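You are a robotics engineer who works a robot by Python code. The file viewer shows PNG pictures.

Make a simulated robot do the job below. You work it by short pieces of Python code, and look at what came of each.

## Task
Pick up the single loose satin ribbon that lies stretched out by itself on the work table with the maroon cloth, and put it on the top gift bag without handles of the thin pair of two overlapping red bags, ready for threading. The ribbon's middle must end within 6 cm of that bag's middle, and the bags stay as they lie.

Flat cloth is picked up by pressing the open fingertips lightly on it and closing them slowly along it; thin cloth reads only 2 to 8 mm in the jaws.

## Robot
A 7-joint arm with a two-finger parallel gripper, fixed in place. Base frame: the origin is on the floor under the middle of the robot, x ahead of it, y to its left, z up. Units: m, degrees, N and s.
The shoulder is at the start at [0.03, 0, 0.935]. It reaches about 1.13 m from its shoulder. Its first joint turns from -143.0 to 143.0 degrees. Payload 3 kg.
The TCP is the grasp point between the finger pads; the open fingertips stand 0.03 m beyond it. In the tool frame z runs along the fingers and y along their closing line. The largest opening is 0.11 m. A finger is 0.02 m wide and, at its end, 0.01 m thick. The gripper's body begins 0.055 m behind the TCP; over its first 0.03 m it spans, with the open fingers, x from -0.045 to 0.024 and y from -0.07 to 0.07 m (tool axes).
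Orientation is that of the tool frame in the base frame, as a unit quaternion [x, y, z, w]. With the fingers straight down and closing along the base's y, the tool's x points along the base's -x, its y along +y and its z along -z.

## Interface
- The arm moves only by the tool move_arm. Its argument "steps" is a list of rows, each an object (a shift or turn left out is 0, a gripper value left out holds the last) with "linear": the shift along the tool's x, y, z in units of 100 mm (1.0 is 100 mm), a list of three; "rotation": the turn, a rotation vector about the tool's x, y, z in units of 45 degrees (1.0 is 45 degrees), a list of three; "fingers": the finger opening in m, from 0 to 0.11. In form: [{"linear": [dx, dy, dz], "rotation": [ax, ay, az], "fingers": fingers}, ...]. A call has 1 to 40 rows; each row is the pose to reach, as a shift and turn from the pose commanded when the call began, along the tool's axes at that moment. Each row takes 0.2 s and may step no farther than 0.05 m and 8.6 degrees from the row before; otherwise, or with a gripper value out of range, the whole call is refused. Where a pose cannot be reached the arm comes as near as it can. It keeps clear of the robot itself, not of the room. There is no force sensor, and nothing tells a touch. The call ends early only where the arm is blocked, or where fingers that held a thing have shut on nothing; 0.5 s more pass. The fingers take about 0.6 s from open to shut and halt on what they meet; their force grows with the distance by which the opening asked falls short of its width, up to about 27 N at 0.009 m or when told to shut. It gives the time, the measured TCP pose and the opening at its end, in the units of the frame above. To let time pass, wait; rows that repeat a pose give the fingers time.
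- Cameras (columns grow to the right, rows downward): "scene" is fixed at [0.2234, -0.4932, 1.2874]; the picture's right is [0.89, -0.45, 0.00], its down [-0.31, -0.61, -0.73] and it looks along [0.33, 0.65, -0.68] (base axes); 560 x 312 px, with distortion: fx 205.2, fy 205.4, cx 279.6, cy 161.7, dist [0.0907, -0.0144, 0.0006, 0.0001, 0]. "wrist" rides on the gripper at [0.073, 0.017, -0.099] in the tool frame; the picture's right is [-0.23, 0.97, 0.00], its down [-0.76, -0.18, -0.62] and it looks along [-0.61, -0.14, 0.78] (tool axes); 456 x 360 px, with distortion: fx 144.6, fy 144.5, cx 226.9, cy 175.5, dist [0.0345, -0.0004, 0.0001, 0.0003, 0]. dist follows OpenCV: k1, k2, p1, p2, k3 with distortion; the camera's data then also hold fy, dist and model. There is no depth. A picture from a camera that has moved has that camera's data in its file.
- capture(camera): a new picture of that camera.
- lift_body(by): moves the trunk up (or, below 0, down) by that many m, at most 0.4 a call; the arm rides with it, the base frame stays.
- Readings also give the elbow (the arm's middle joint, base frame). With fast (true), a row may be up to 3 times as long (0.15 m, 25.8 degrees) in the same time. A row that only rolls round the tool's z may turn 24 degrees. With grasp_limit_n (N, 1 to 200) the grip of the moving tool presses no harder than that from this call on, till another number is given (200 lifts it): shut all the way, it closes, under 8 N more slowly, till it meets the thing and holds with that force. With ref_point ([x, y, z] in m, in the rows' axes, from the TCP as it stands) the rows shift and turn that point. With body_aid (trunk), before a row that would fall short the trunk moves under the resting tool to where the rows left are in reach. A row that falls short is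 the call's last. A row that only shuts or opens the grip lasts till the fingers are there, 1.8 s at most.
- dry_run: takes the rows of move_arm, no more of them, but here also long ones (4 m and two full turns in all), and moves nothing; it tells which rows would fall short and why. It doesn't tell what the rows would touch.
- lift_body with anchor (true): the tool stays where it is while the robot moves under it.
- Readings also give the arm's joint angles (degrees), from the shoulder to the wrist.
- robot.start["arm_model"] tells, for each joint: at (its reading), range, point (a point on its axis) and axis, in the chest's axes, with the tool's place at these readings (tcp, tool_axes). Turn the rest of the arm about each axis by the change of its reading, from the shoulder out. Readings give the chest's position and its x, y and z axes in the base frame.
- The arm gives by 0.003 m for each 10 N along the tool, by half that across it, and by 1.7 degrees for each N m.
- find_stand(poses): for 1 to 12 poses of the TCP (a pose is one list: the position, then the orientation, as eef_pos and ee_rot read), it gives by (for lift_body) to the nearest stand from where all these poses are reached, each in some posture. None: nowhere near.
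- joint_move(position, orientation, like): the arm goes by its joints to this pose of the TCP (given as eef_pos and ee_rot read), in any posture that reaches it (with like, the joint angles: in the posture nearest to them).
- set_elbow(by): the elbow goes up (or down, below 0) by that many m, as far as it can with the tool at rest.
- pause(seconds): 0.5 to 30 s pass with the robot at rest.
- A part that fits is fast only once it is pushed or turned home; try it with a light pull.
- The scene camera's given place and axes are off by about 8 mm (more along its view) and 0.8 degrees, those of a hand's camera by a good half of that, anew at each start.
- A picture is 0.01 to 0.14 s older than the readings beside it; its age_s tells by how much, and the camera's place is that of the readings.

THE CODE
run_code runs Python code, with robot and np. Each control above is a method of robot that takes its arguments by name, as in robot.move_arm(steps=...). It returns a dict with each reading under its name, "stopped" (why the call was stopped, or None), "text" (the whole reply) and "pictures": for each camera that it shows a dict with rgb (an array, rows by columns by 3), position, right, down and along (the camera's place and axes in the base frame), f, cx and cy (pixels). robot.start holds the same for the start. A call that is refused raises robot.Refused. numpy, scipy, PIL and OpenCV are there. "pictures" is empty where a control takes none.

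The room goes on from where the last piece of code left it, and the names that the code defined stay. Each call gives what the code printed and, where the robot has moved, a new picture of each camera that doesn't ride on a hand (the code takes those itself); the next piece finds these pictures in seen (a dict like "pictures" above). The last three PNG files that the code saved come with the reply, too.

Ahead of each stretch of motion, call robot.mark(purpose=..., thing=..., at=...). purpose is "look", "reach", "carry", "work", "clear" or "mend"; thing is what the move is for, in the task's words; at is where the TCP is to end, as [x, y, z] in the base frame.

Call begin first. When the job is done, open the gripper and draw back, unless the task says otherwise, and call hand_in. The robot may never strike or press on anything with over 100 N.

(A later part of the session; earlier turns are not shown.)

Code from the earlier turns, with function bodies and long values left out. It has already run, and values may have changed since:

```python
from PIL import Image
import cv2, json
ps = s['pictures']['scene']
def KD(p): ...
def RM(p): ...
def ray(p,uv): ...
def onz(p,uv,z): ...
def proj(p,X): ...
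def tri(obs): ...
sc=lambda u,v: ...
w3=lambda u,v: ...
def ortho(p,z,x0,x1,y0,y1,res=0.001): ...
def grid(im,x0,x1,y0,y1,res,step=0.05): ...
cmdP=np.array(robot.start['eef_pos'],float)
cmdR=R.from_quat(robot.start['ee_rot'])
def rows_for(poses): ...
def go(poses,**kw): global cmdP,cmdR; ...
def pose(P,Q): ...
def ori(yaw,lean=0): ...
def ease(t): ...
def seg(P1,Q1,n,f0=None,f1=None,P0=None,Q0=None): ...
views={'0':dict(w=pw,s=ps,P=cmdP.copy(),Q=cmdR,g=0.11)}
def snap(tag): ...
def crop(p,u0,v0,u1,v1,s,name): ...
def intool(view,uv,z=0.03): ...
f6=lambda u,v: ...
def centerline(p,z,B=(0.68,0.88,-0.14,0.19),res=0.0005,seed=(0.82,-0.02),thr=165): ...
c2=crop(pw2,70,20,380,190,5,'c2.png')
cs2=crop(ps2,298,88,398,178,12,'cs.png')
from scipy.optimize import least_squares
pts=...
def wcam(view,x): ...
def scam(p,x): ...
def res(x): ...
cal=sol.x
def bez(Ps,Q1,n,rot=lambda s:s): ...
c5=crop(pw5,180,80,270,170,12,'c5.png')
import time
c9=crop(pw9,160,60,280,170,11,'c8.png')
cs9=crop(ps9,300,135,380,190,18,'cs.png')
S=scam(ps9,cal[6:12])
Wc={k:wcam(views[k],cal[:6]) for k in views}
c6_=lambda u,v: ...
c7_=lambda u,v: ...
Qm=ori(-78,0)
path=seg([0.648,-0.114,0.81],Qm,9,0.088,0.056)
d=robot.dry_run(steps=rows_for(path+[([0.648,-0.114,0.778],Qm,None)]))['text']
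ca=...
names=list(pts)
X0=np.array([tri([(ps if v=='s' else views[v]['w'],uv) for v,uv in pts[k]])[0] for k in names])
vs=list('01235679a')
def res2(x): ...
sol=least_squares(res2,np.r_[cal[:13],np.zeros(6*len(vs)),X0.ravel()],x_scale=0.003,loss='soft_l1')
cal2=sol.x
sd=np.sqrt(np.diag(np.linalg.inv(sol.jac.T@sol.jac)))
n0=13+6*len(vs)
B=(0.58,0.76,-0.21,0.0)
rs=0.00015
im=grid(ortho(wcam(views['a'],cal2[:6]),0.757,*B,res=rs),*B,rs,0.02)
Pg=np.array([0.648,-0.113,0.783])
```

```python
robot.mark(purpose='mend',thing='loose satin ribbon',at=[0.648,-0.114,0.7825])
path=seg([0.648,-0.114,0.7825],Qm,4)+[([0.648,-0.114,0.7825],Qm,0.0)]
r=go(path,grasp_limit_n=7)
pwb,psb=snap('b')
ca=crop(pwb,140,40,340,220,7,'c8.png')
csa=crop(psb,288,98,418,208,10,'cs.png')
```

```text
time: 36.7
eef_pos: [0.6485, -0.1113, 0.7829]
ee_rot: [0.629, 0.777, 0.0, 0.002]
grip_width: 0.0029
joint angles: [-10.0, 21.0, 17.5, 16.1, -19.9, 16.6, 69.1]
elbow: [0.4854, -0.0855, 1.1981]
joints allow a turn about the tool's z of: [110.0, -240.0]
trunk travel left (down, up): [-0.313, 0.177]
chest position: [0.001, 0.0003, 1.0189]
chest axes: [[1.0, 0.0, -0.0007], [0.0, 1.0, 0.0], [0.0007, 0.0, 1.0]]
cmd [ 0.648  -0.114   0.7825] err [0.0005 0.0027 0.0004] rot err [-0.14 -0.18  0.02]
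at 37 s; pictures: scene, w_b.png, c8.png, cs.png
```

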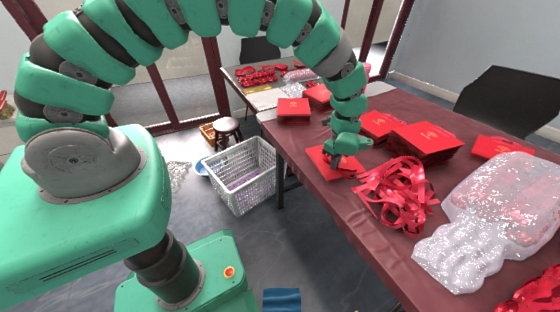

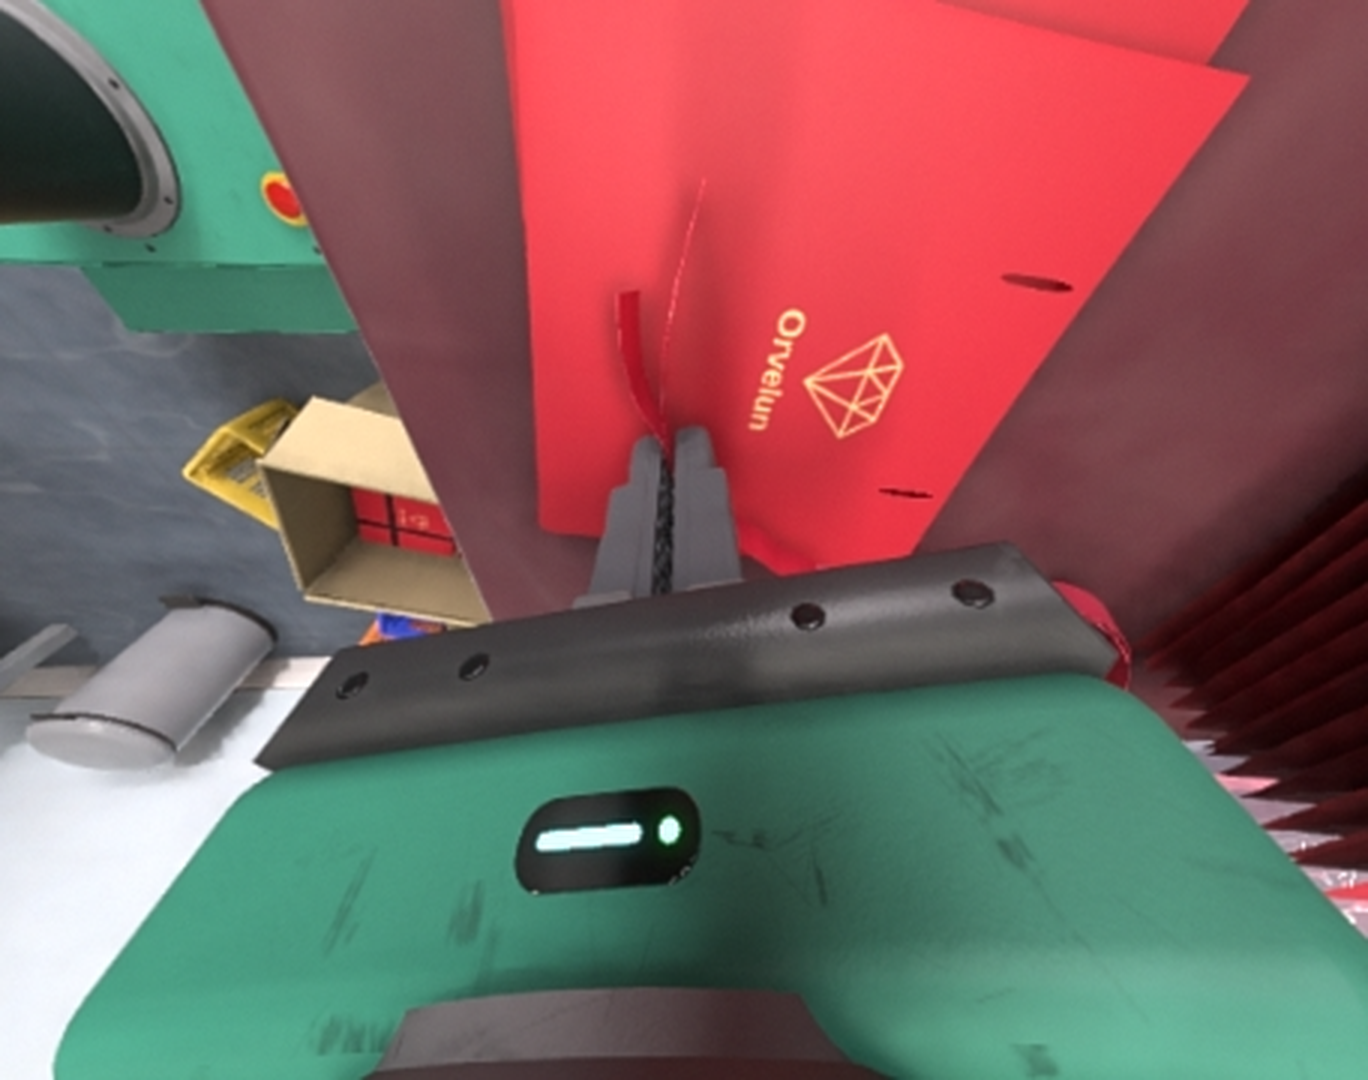

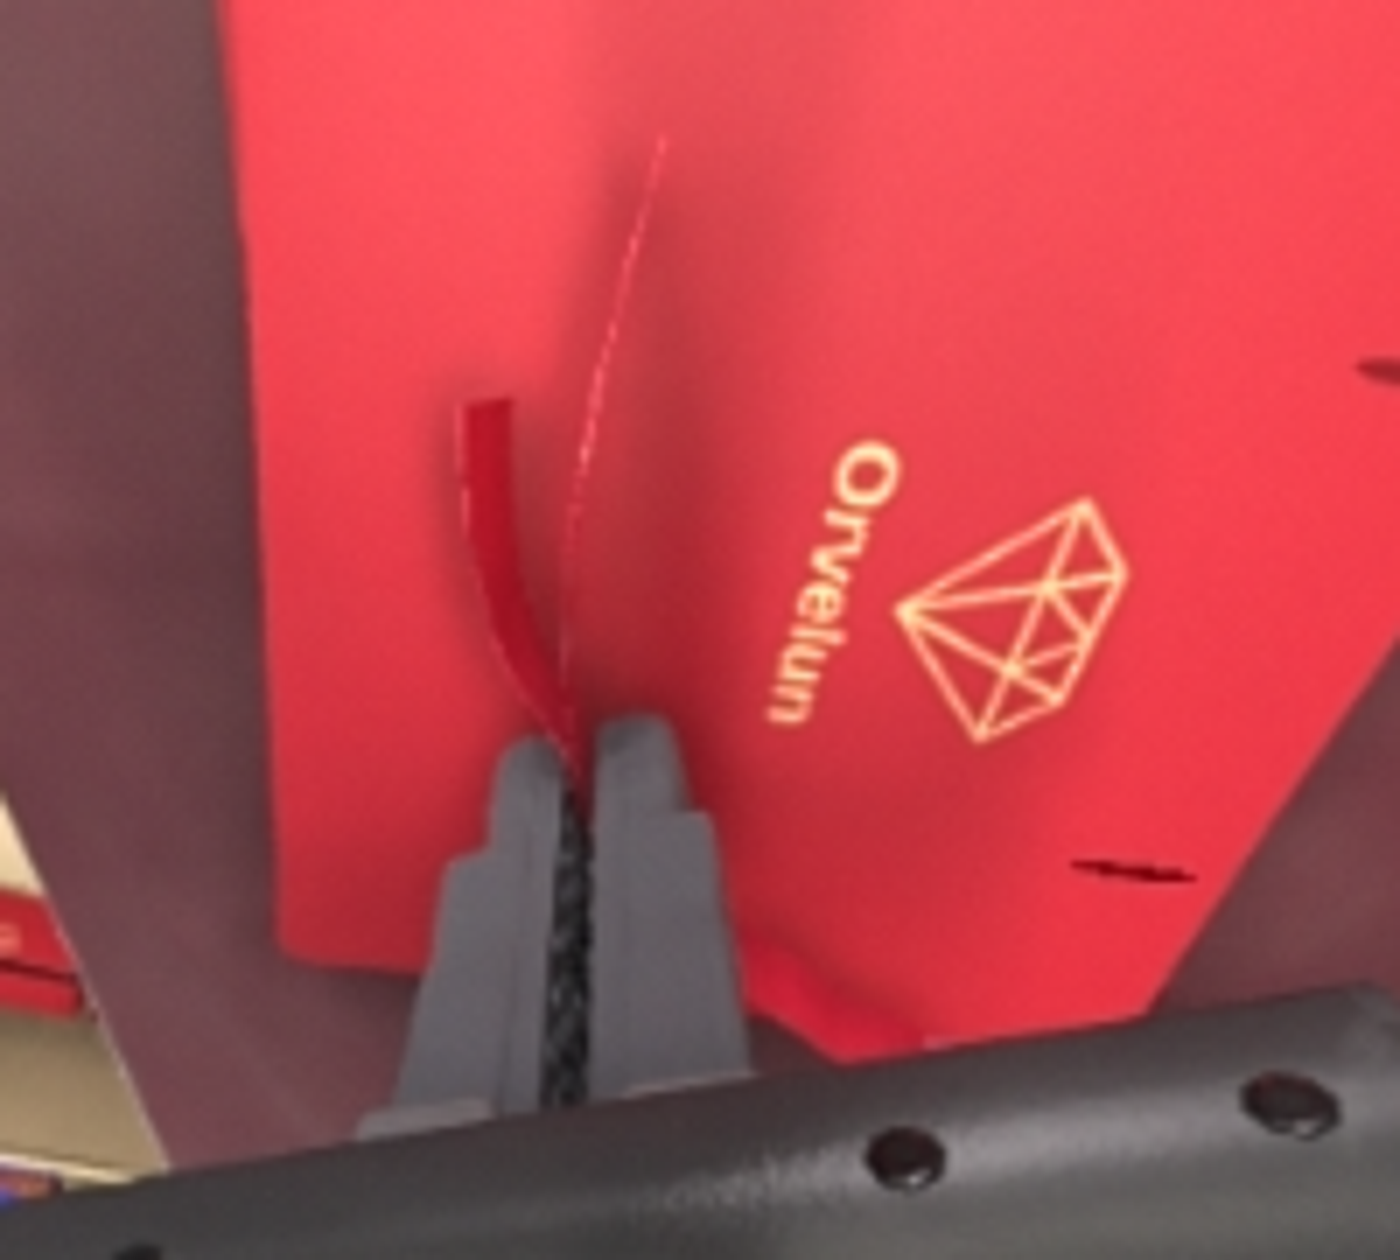

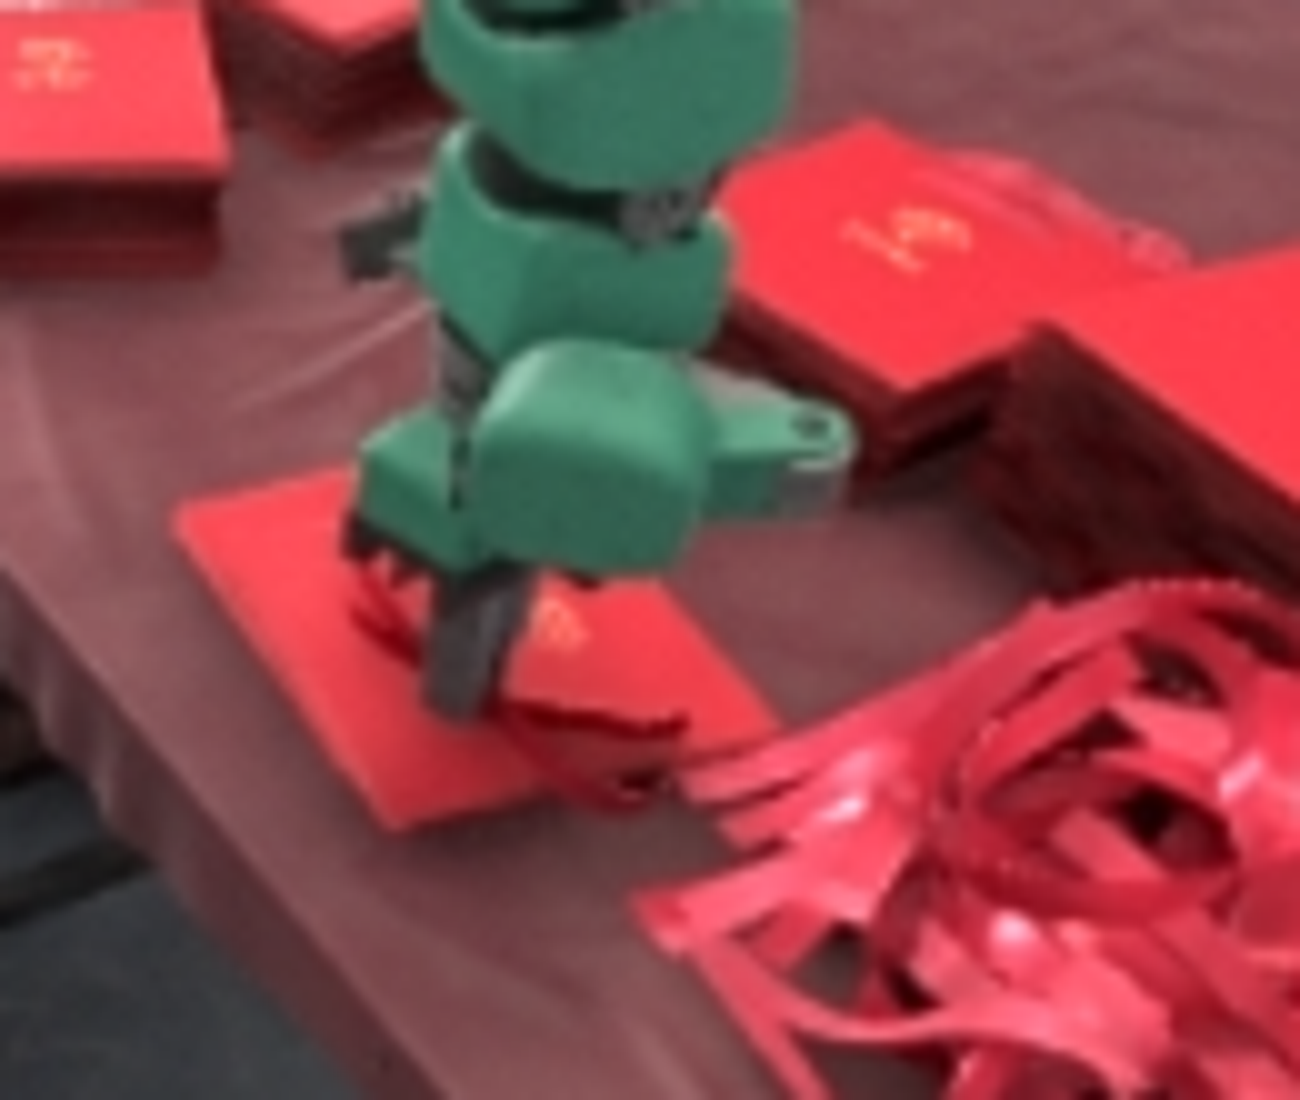

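```python
robot.mark(purpose='mend',thing='loose satin ribbon',at=[0.645,-0.061,0.7825])
path=bez([cmdP,[0.648,-0.106,0.799],[0.645,-0.069,0.799],[0.645,-0.061,0.7825]],ori(-74,0),10)
r=go(path)
pwc,psc=snap('c')
ca=crop(pwc,140,40,340,220,7,'c8.png')
csa=crop(psc,288,118,388,198,14,'cs.png')
```

```text
time: 39.2
eef_pos: [0.6443, -0.0592, 0.7836]
ee_rot: [0.601, 0.799, -0.001, 0.0]
grip_width: 0.0029
joint angles: [-11.8, 20.5, 15.5, 17.3, -19.5, 15.8, 71.4]
elbow: [0.4875, -0.0513, 1.2055]
joints allow a turn about the tool's z of: [100.0, -240.0]
trunk travel left (down, up): [-0.313, 0.177]
chest position: [0.0009, 0.0003, 1.0189]
chest axes: [[1.0, 0.0, -0.0007], [0.0, 1.0, 0.0], [0.0007, 0.0, 1.0]]
cmd [ 0.645  -0.061   0.7825] err [-0.0007  0.0018  0.0011] rot err [-0.09  0.07  0.1 ]
at 39 s; pictures: scene, w_c.png, c8.png, cs.png
```

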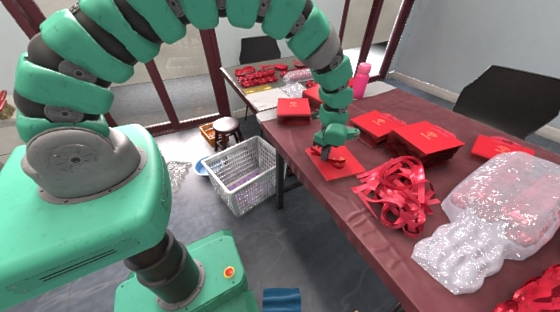

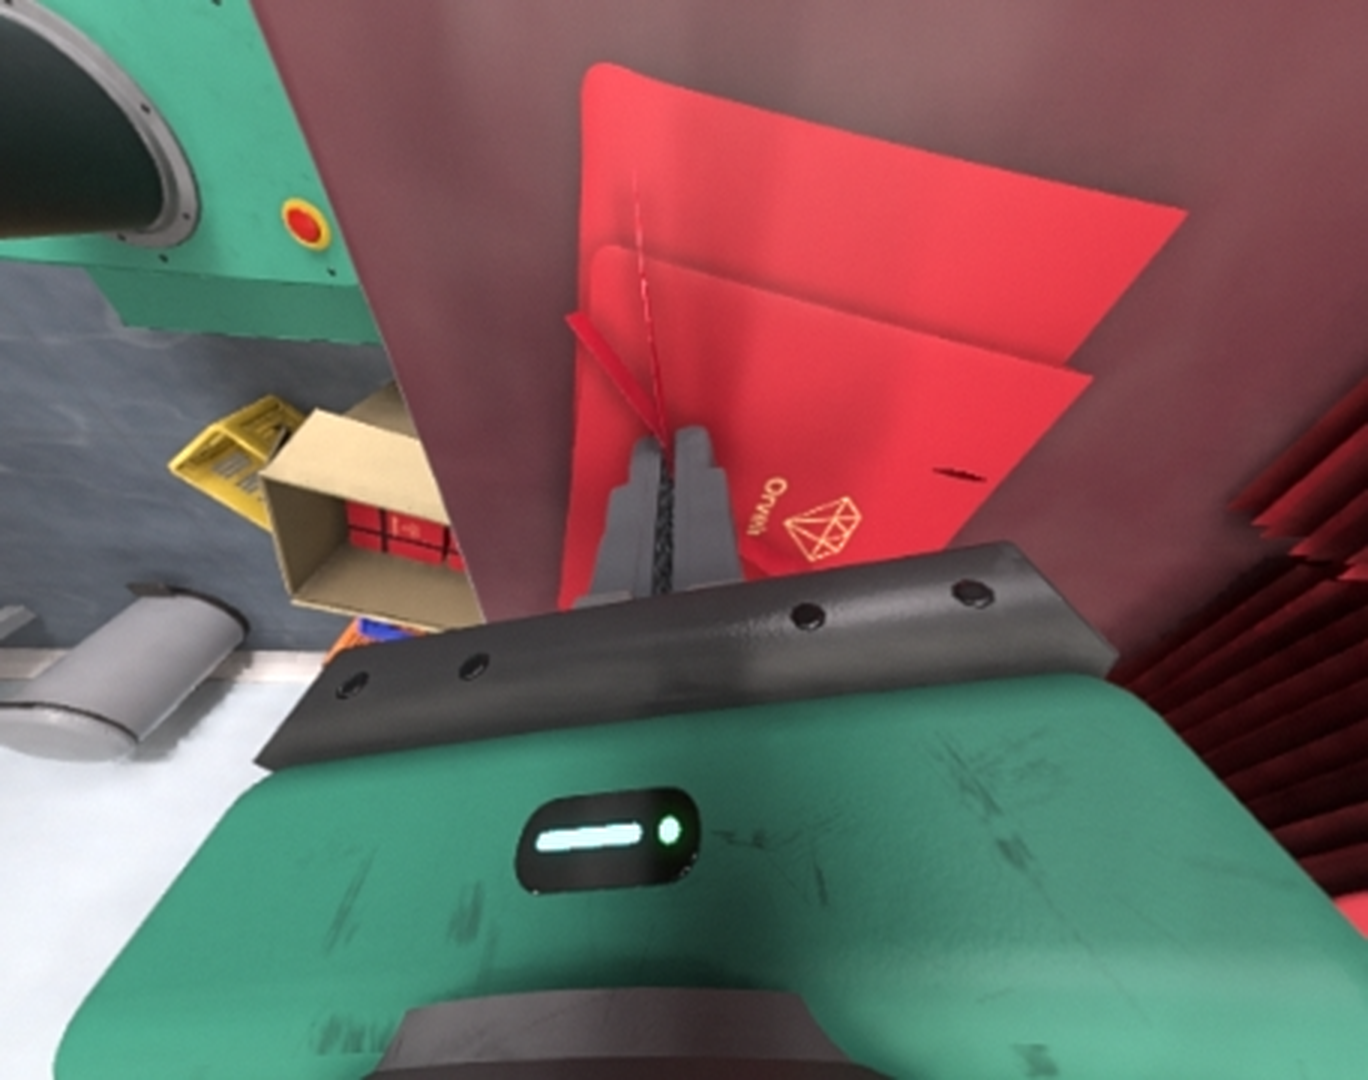

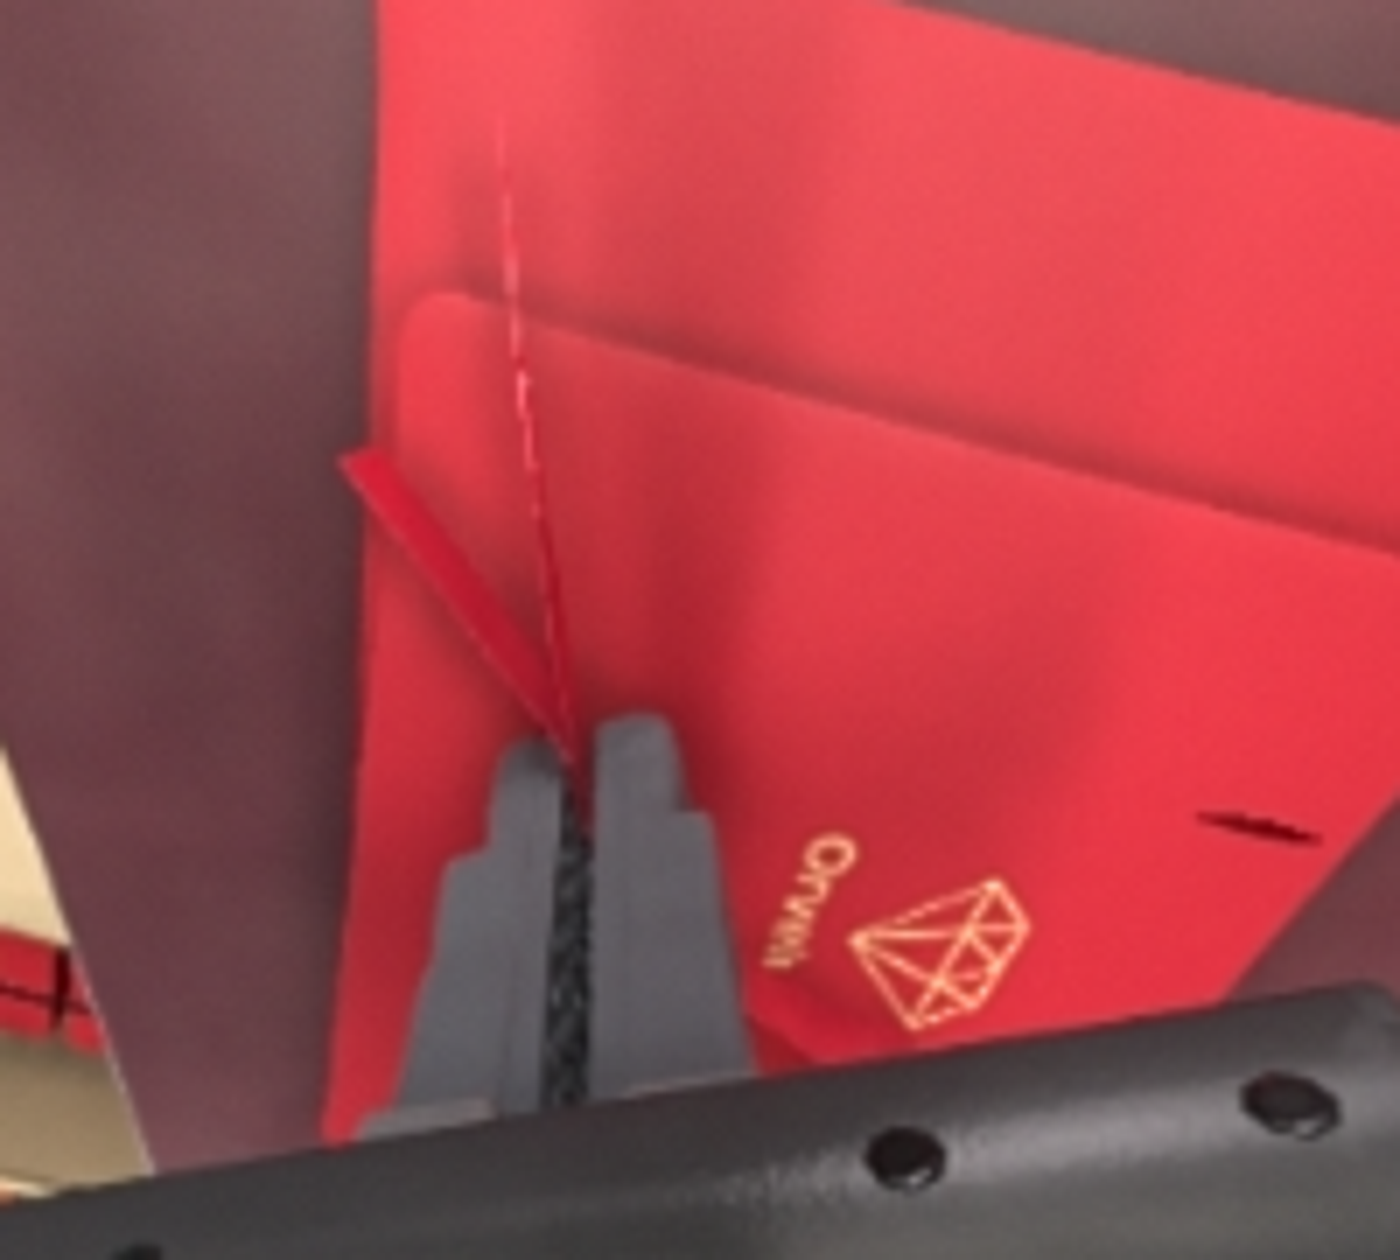

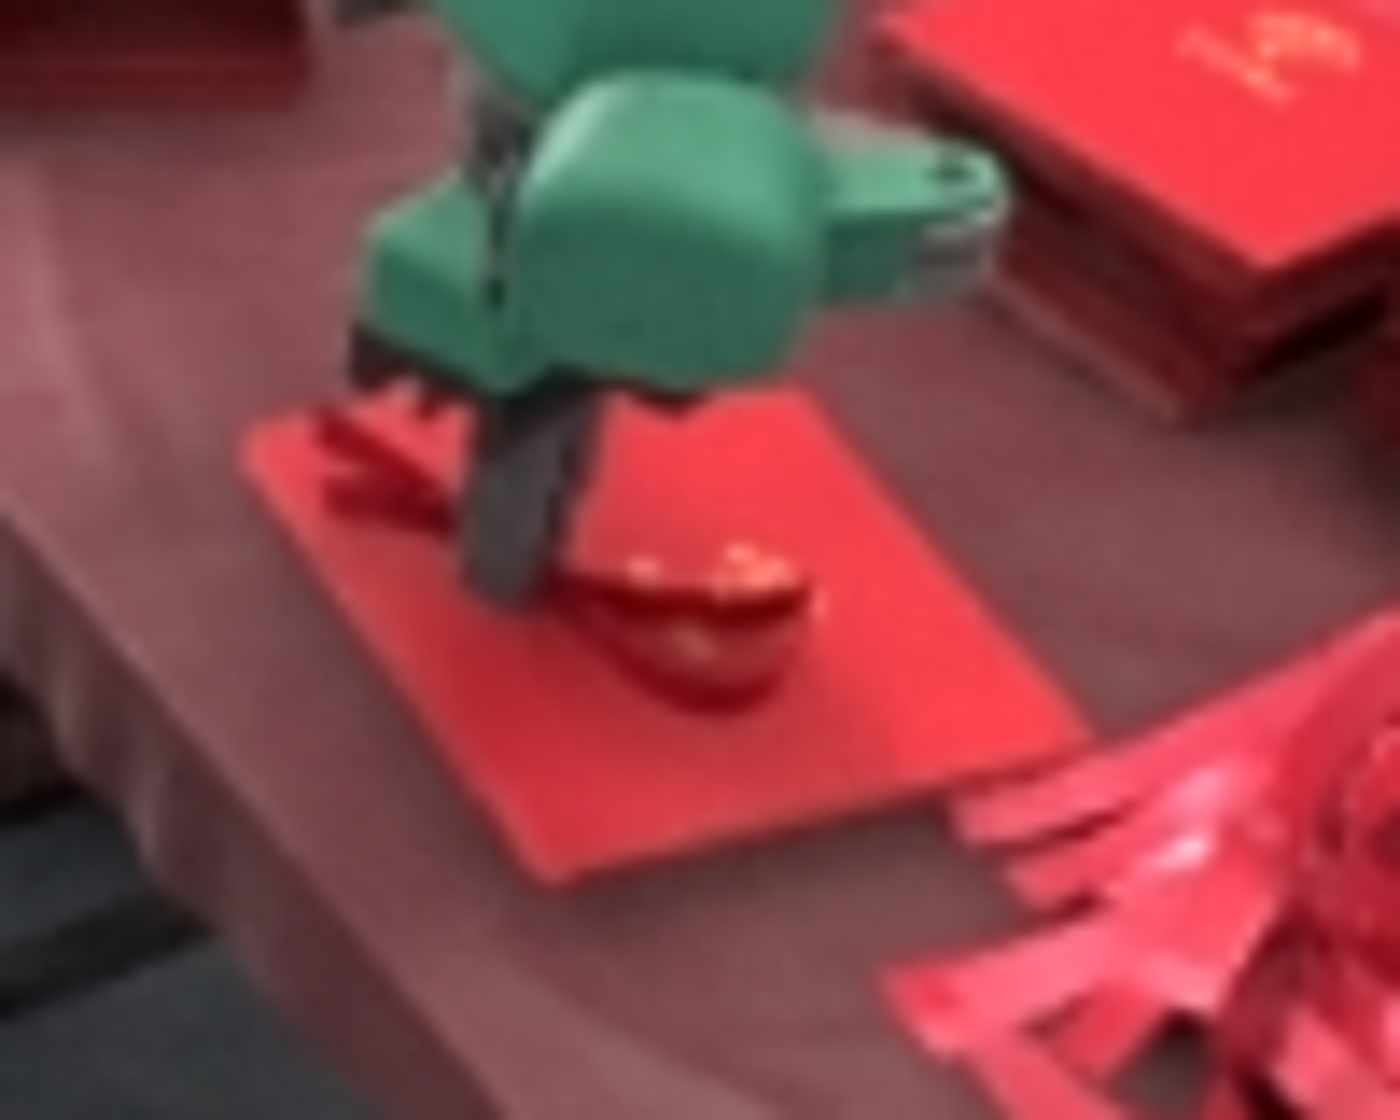

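```python
S=scam(psc,cal2[6:12]); print('fold',onz(S,csa(805,595),0.758))
robot.mark(purpose='mend',thing='loose satin ribbon',at=[0.654,-0.066,0.7825])
r=go(seg([0.654,-0.066,0.7825],cmdR,3))
robot.mark(purpose='clear',thing='loose satin ribbon',at=[0.66,-0.085,0.93])
P=cmdP.copy()
up=bez([P,P+[0,0,0.05],P+[0,0,0.1],[0.66,-0.085,0.93]],cmdR,11)
up=[(p,q,(0.045+(i-4)*0.008 if i>4 else None)) for i,(p,q,f) in enumerate(up)]
r=go([(P,cmdR,0.02),(P,cmdR,0.045)]+up)
pwd,psd=snap('d')
cd=crop(pwd,160,40,310,170,9,'c8.png')
csd=crop(psd,300,135,380,190,18,'cs.png')
bagM=np.array([0.681,-0.087,0.7495])
B=(0.55,0.80,-0.23,0.05); rs=0.0002
im=grid(ortho(wcam(views['d'],cal2[:6]),0.753,*B,res=rs),*B,rs,0.02)
cv2.circle(im,(int((B[3]-bagM[1])/rs),int((B[1]-bagM[0])/rs)),int(0.06/rs),(0,255,0),1)
Image.fromarray(im).save('o_w.png')
```

```text
fold [ 0.70648936 -0.1035689   0.758     ]
time: 40.2
eef_pos: [0.654, -0.065, 0.7827]
ee_rot: [0.601, 0.799, -0.002, -0.001]
grip_width: 0.0029
joint angles: [-12.3, 21.0, 15.8, 16.4, -18.2, 16.5, 69.6]
elbow: [0.4941, -0.0516, 1.1984]
joints allow a turn about the tool's z of: [110.0, -240.0]
trunk travel left (down, up): [-0.313, 0.177]
chest position: [0.001, 0.0003, 1.0189]
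chest axes: [[1.0, 0.0, -0.0008], [0.0, 1.0, 0.0], [0.0008, 0.0, 1.0]]
cmd [ 0.654  -0.066   0.7825] err [0.     0.001  0.0002] rot err [-0.11  0.23  0.1 ]
time: 43.6
eef_pos: [0.6601, -0.084, 0.9323]
ee_rot: [0.601, 0.799, 0.0, 0.001]
grip_width: 0.093
joint angles: [-9.9, 16.7, 14.3, 15.2, -19.4, 22.2, 69.0]
elbow: [0.4561, -0.0664, 1.3007]
joints allow a turn about the tool's z of: [100.0, -240.0]
trunk travel left (down, up): [-0.313, 0.177]
chest position: [0.0009, 0.0002, 1.0189]
chest axes: [[1.0, 0.0, -0.0007], [0.0, 1.0, 0.0001], [0.0007, -0.0001, 1.0]]
cmd [ 0.66  -0.085  0.93 ] err [0.0001 0.001  0.0023] rot err [-0.07 -0.09  0.1 ]
at 44 s; pictures: scene, c8.png, cs.png, o_w.png
```

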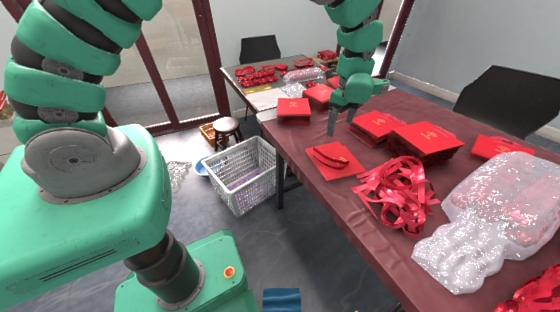

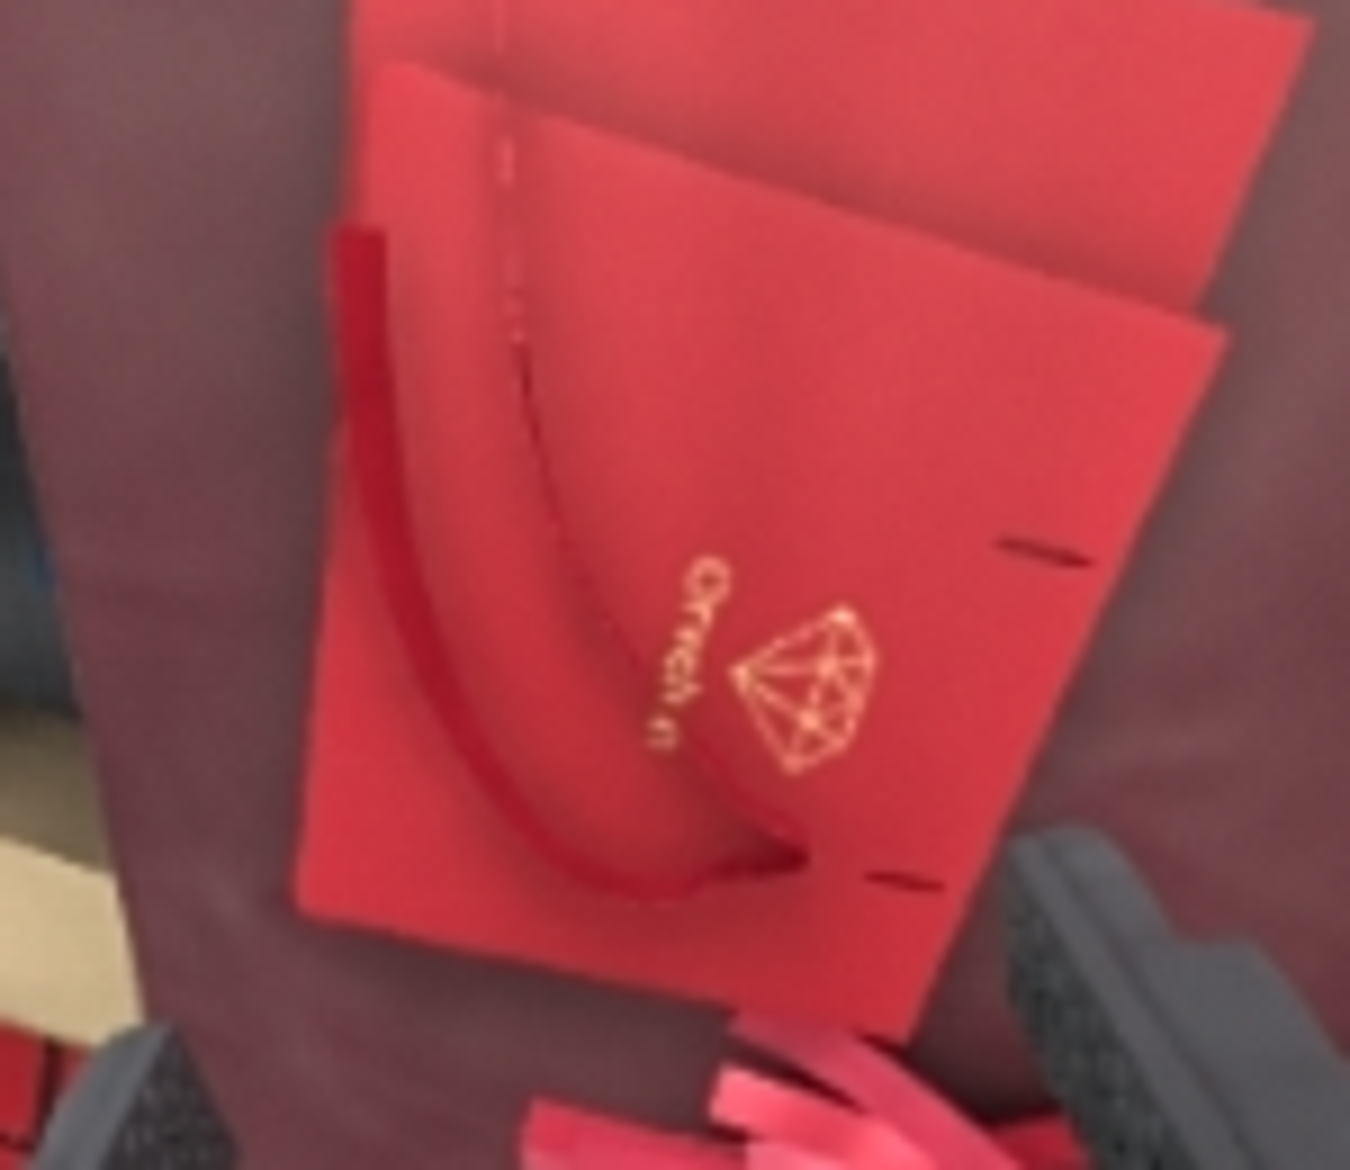

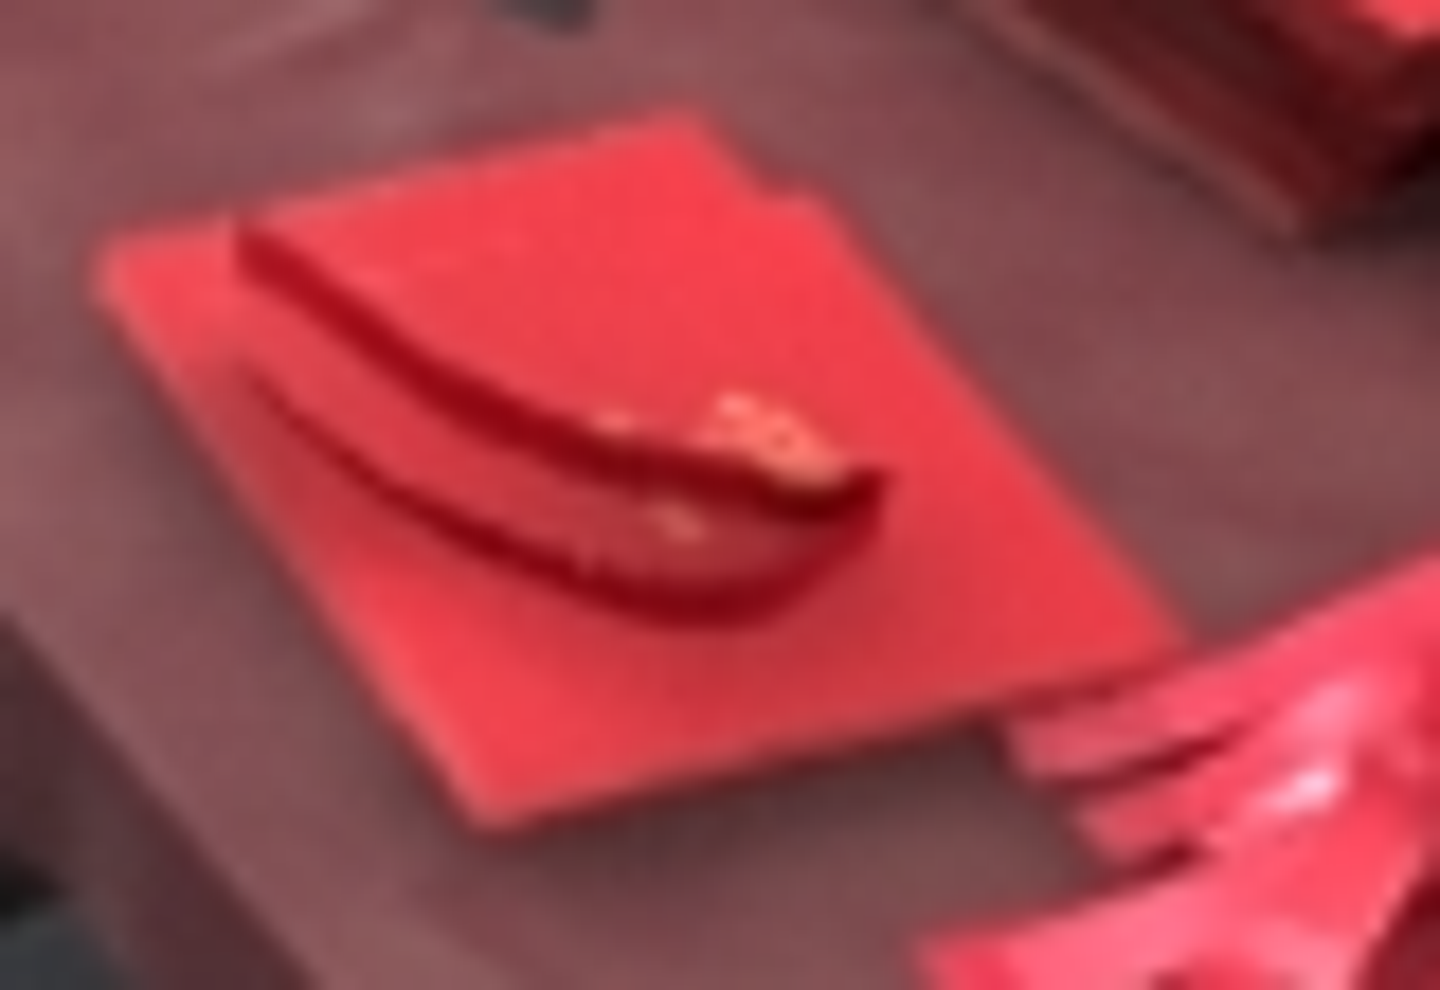

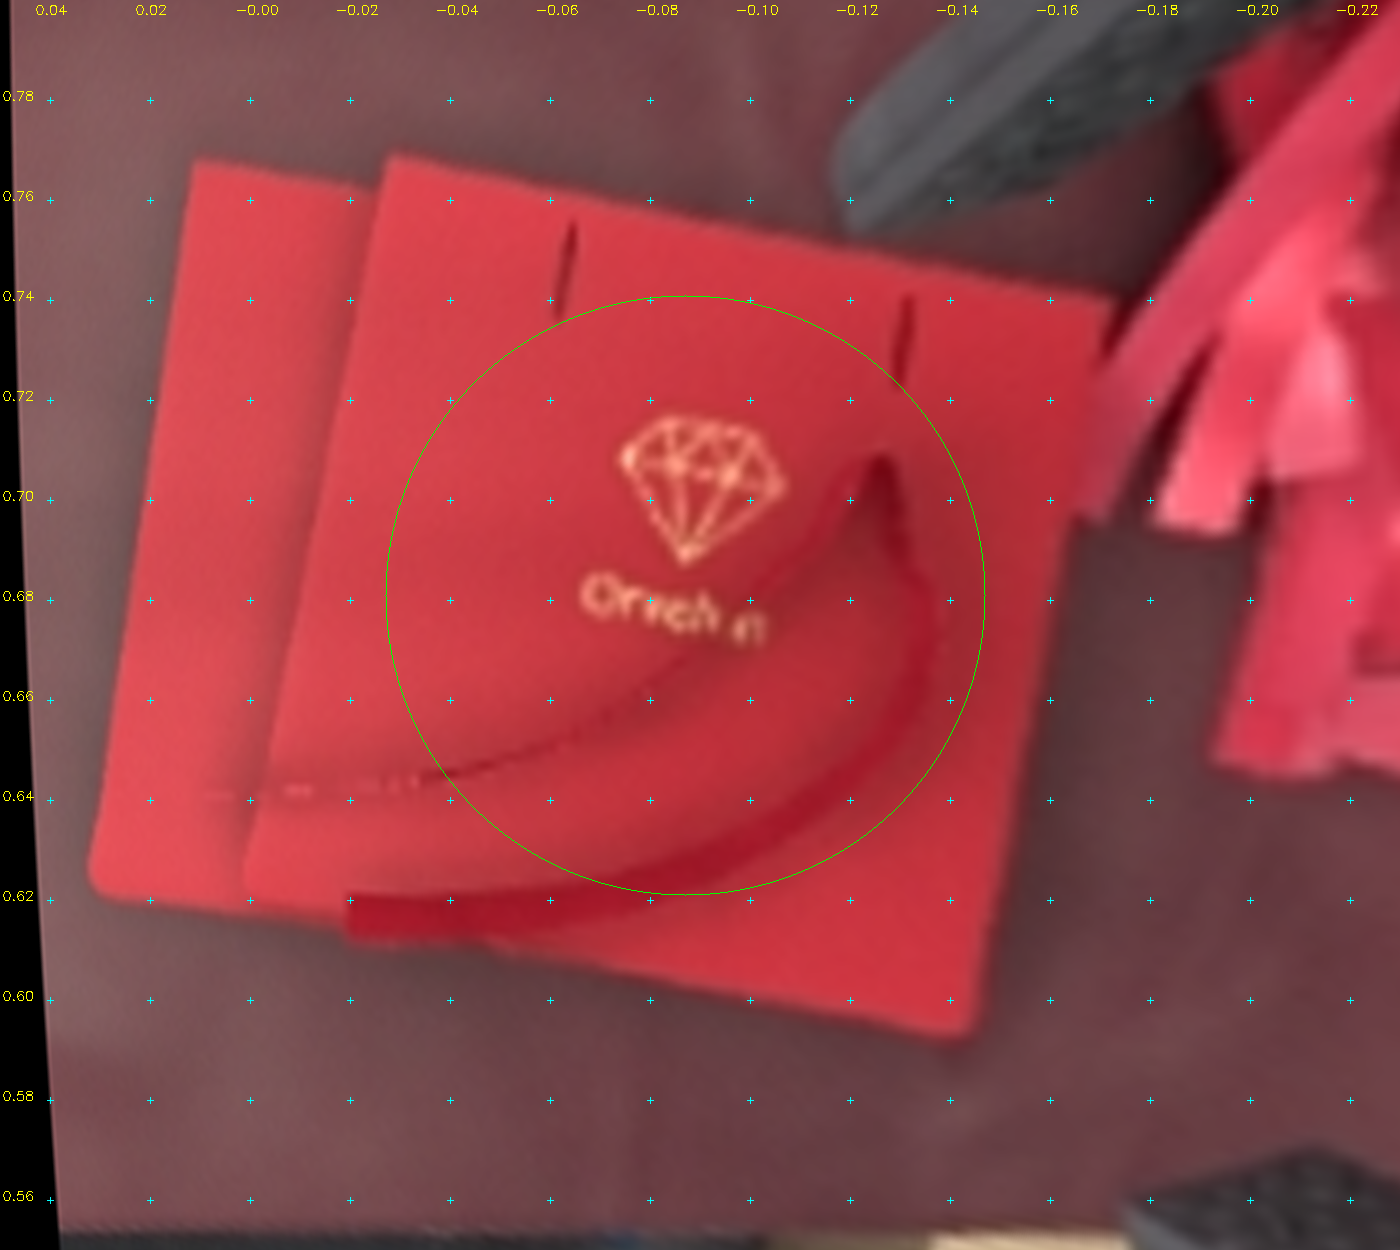

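```python
time.sleep(2.8)
pwe,pse=snap('e')
Wd=wcam(views['e'],cal2[:6])
line=[(503,0),(505,160),(518,340),(570,560),(650,690),(730,780),(803,855),(700,885),(600,875),(480,750),(395,560),(365,400),(358,230)]
Pl=np.array([onz(Wd,cd(*uv),0.757) for uv in line]); dl=np.linalg.norm(np.diff(Pl,axis=0),axis=1); L=np.r_[0,np.cumsum(dl)]
mid=np.array([np.interp(L[-1]/2,L,Pl[:,i]) for i in range(2)]); cen=((Pl[1:]+Pl[:-1])/2*dl[:,None]).sum(0)[:2]/L[-1]
bm=np.mean([onz(Wd,cd(*uv),0.7495) for uv in [(378,58),(1230,330),(908,1045),(295,912)]],0)[:2]
print('length',L[-1],'bag middle',bm,'mid-length off',np.linalg.norm(mid-bm),'centroid off',np.linalg.norm(cen-bm))
a=ps['rgb'][80:250,260:480]; b=pse['rgb'][80:250,260:480]
Image.fromarray(np.hstack([a,b])).resize((1760,680),Image.BICUBIC).save('cmp.png')
Image.fromarray(np.hstack([pwd['rgb'][20:170,160:310],pwe['rgb'][20:170,160:310]])).resize((1500,750),Image.BICUBIC).save('cmpw.png')
```

```text
length 0.3262673104326759 bag middle [ 0.68122971 -0.08653084] mid-length off 0.04362171325230228 centroid off 0.029127432965462007
at 44 s; pictures: w_e.png, cmp.png, cmpw.png
```

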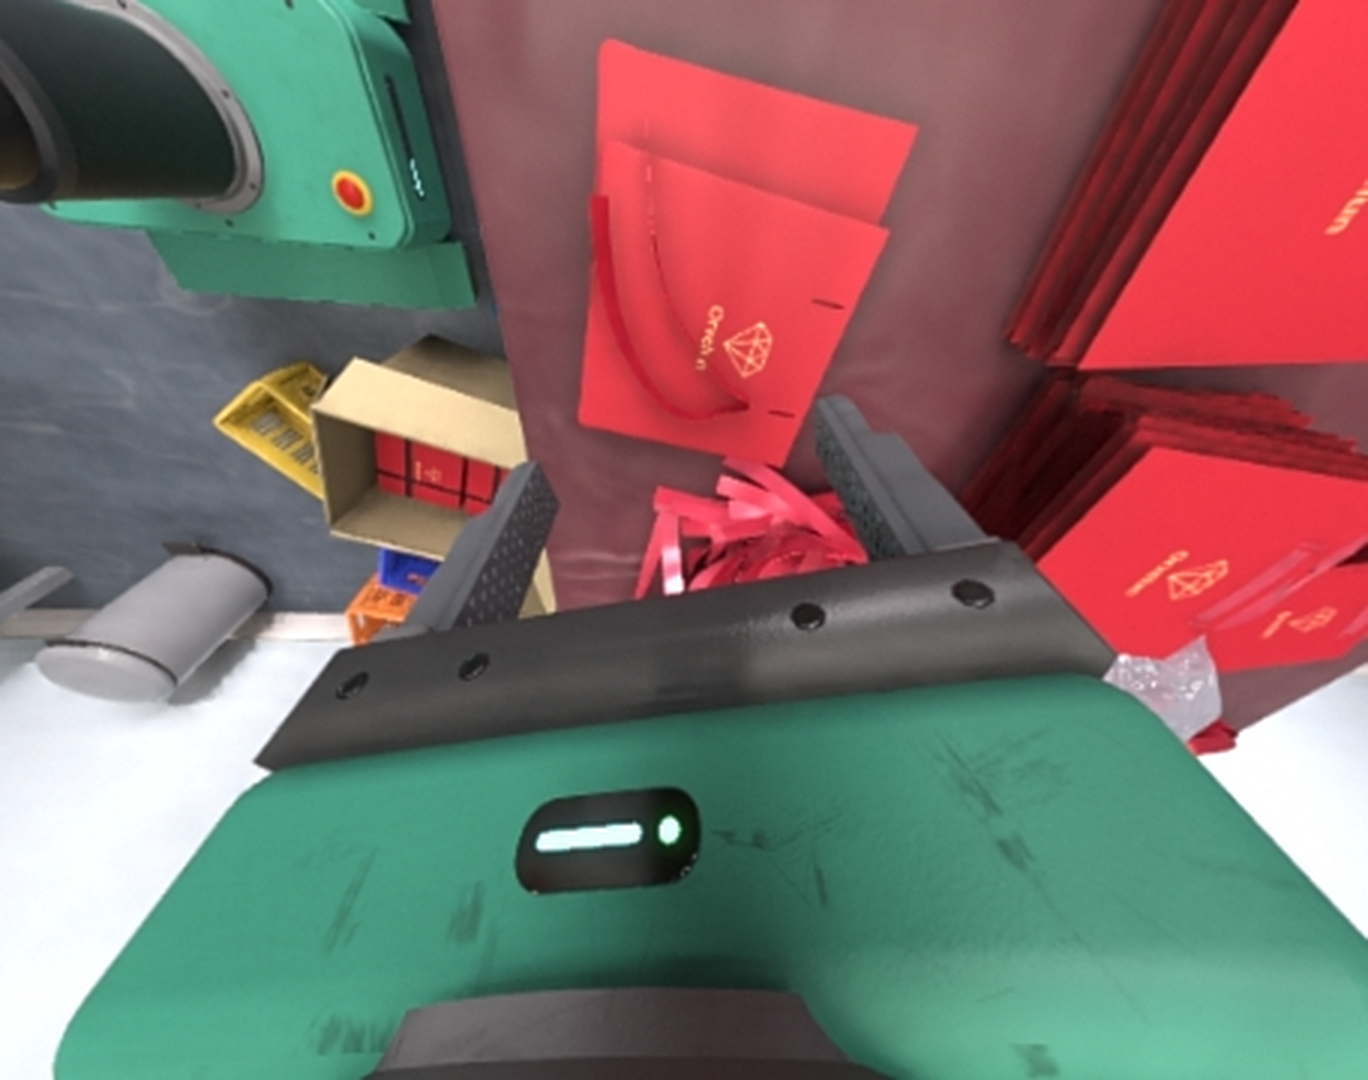

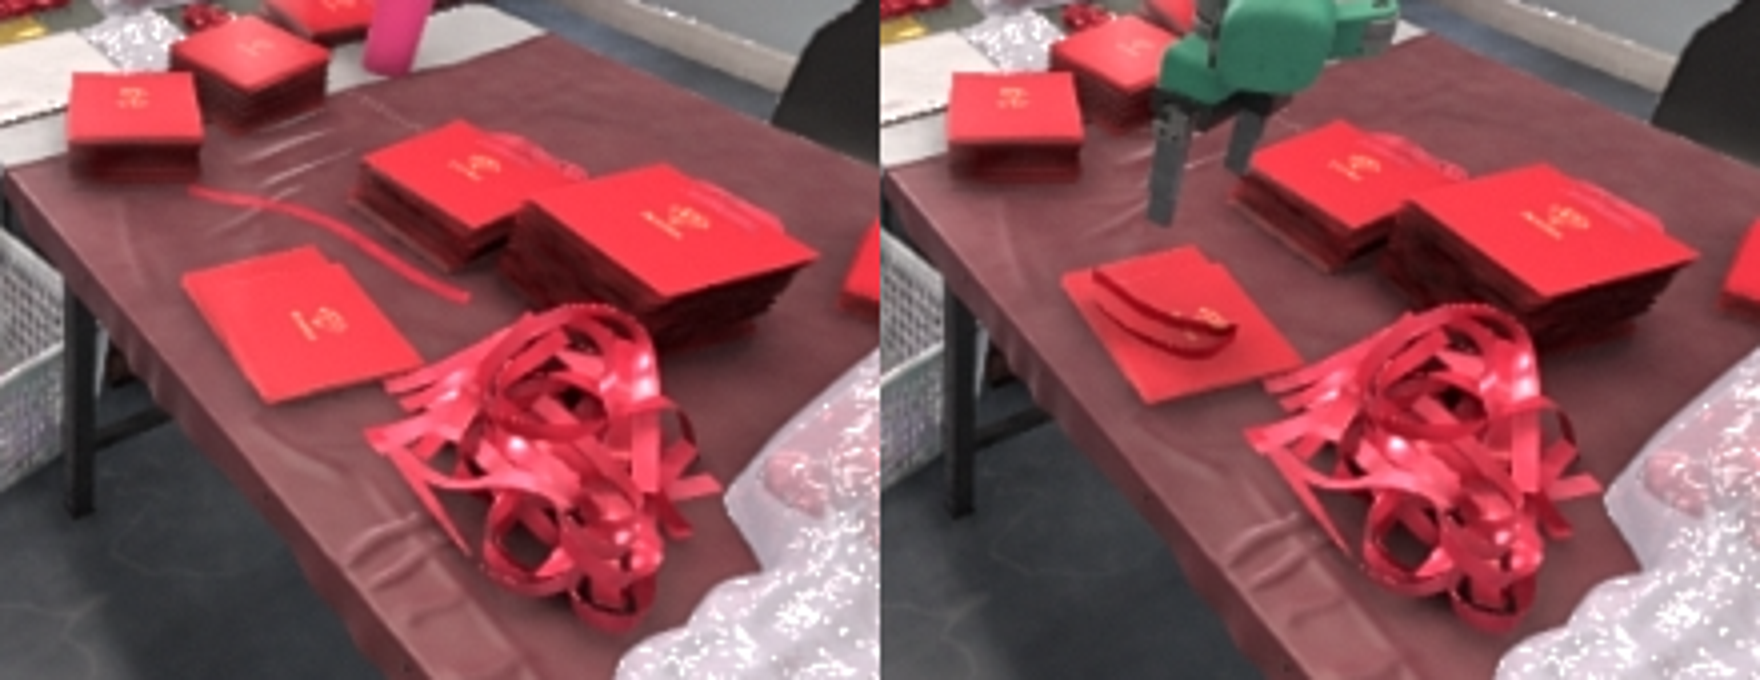

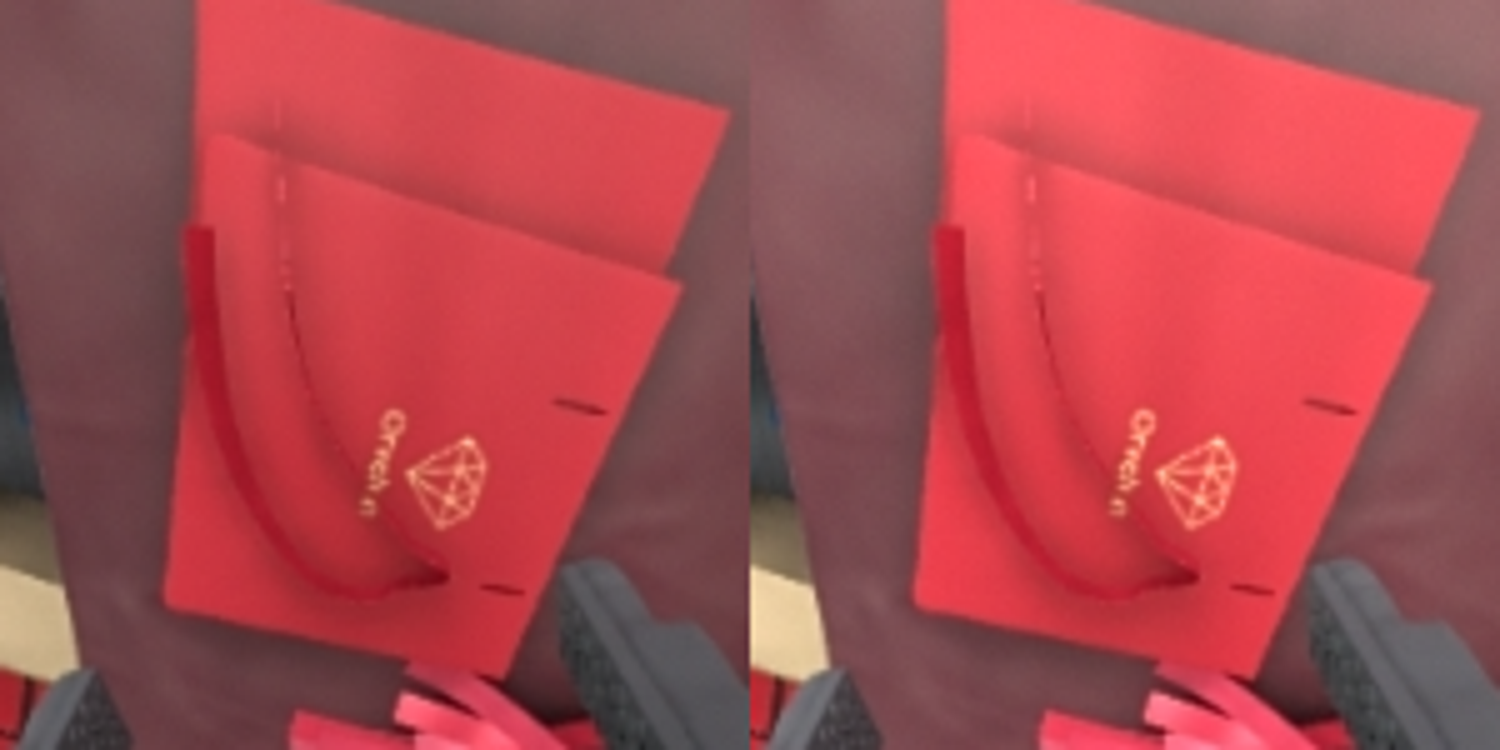

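Request:
hand_in()

```text
Handed in.
```

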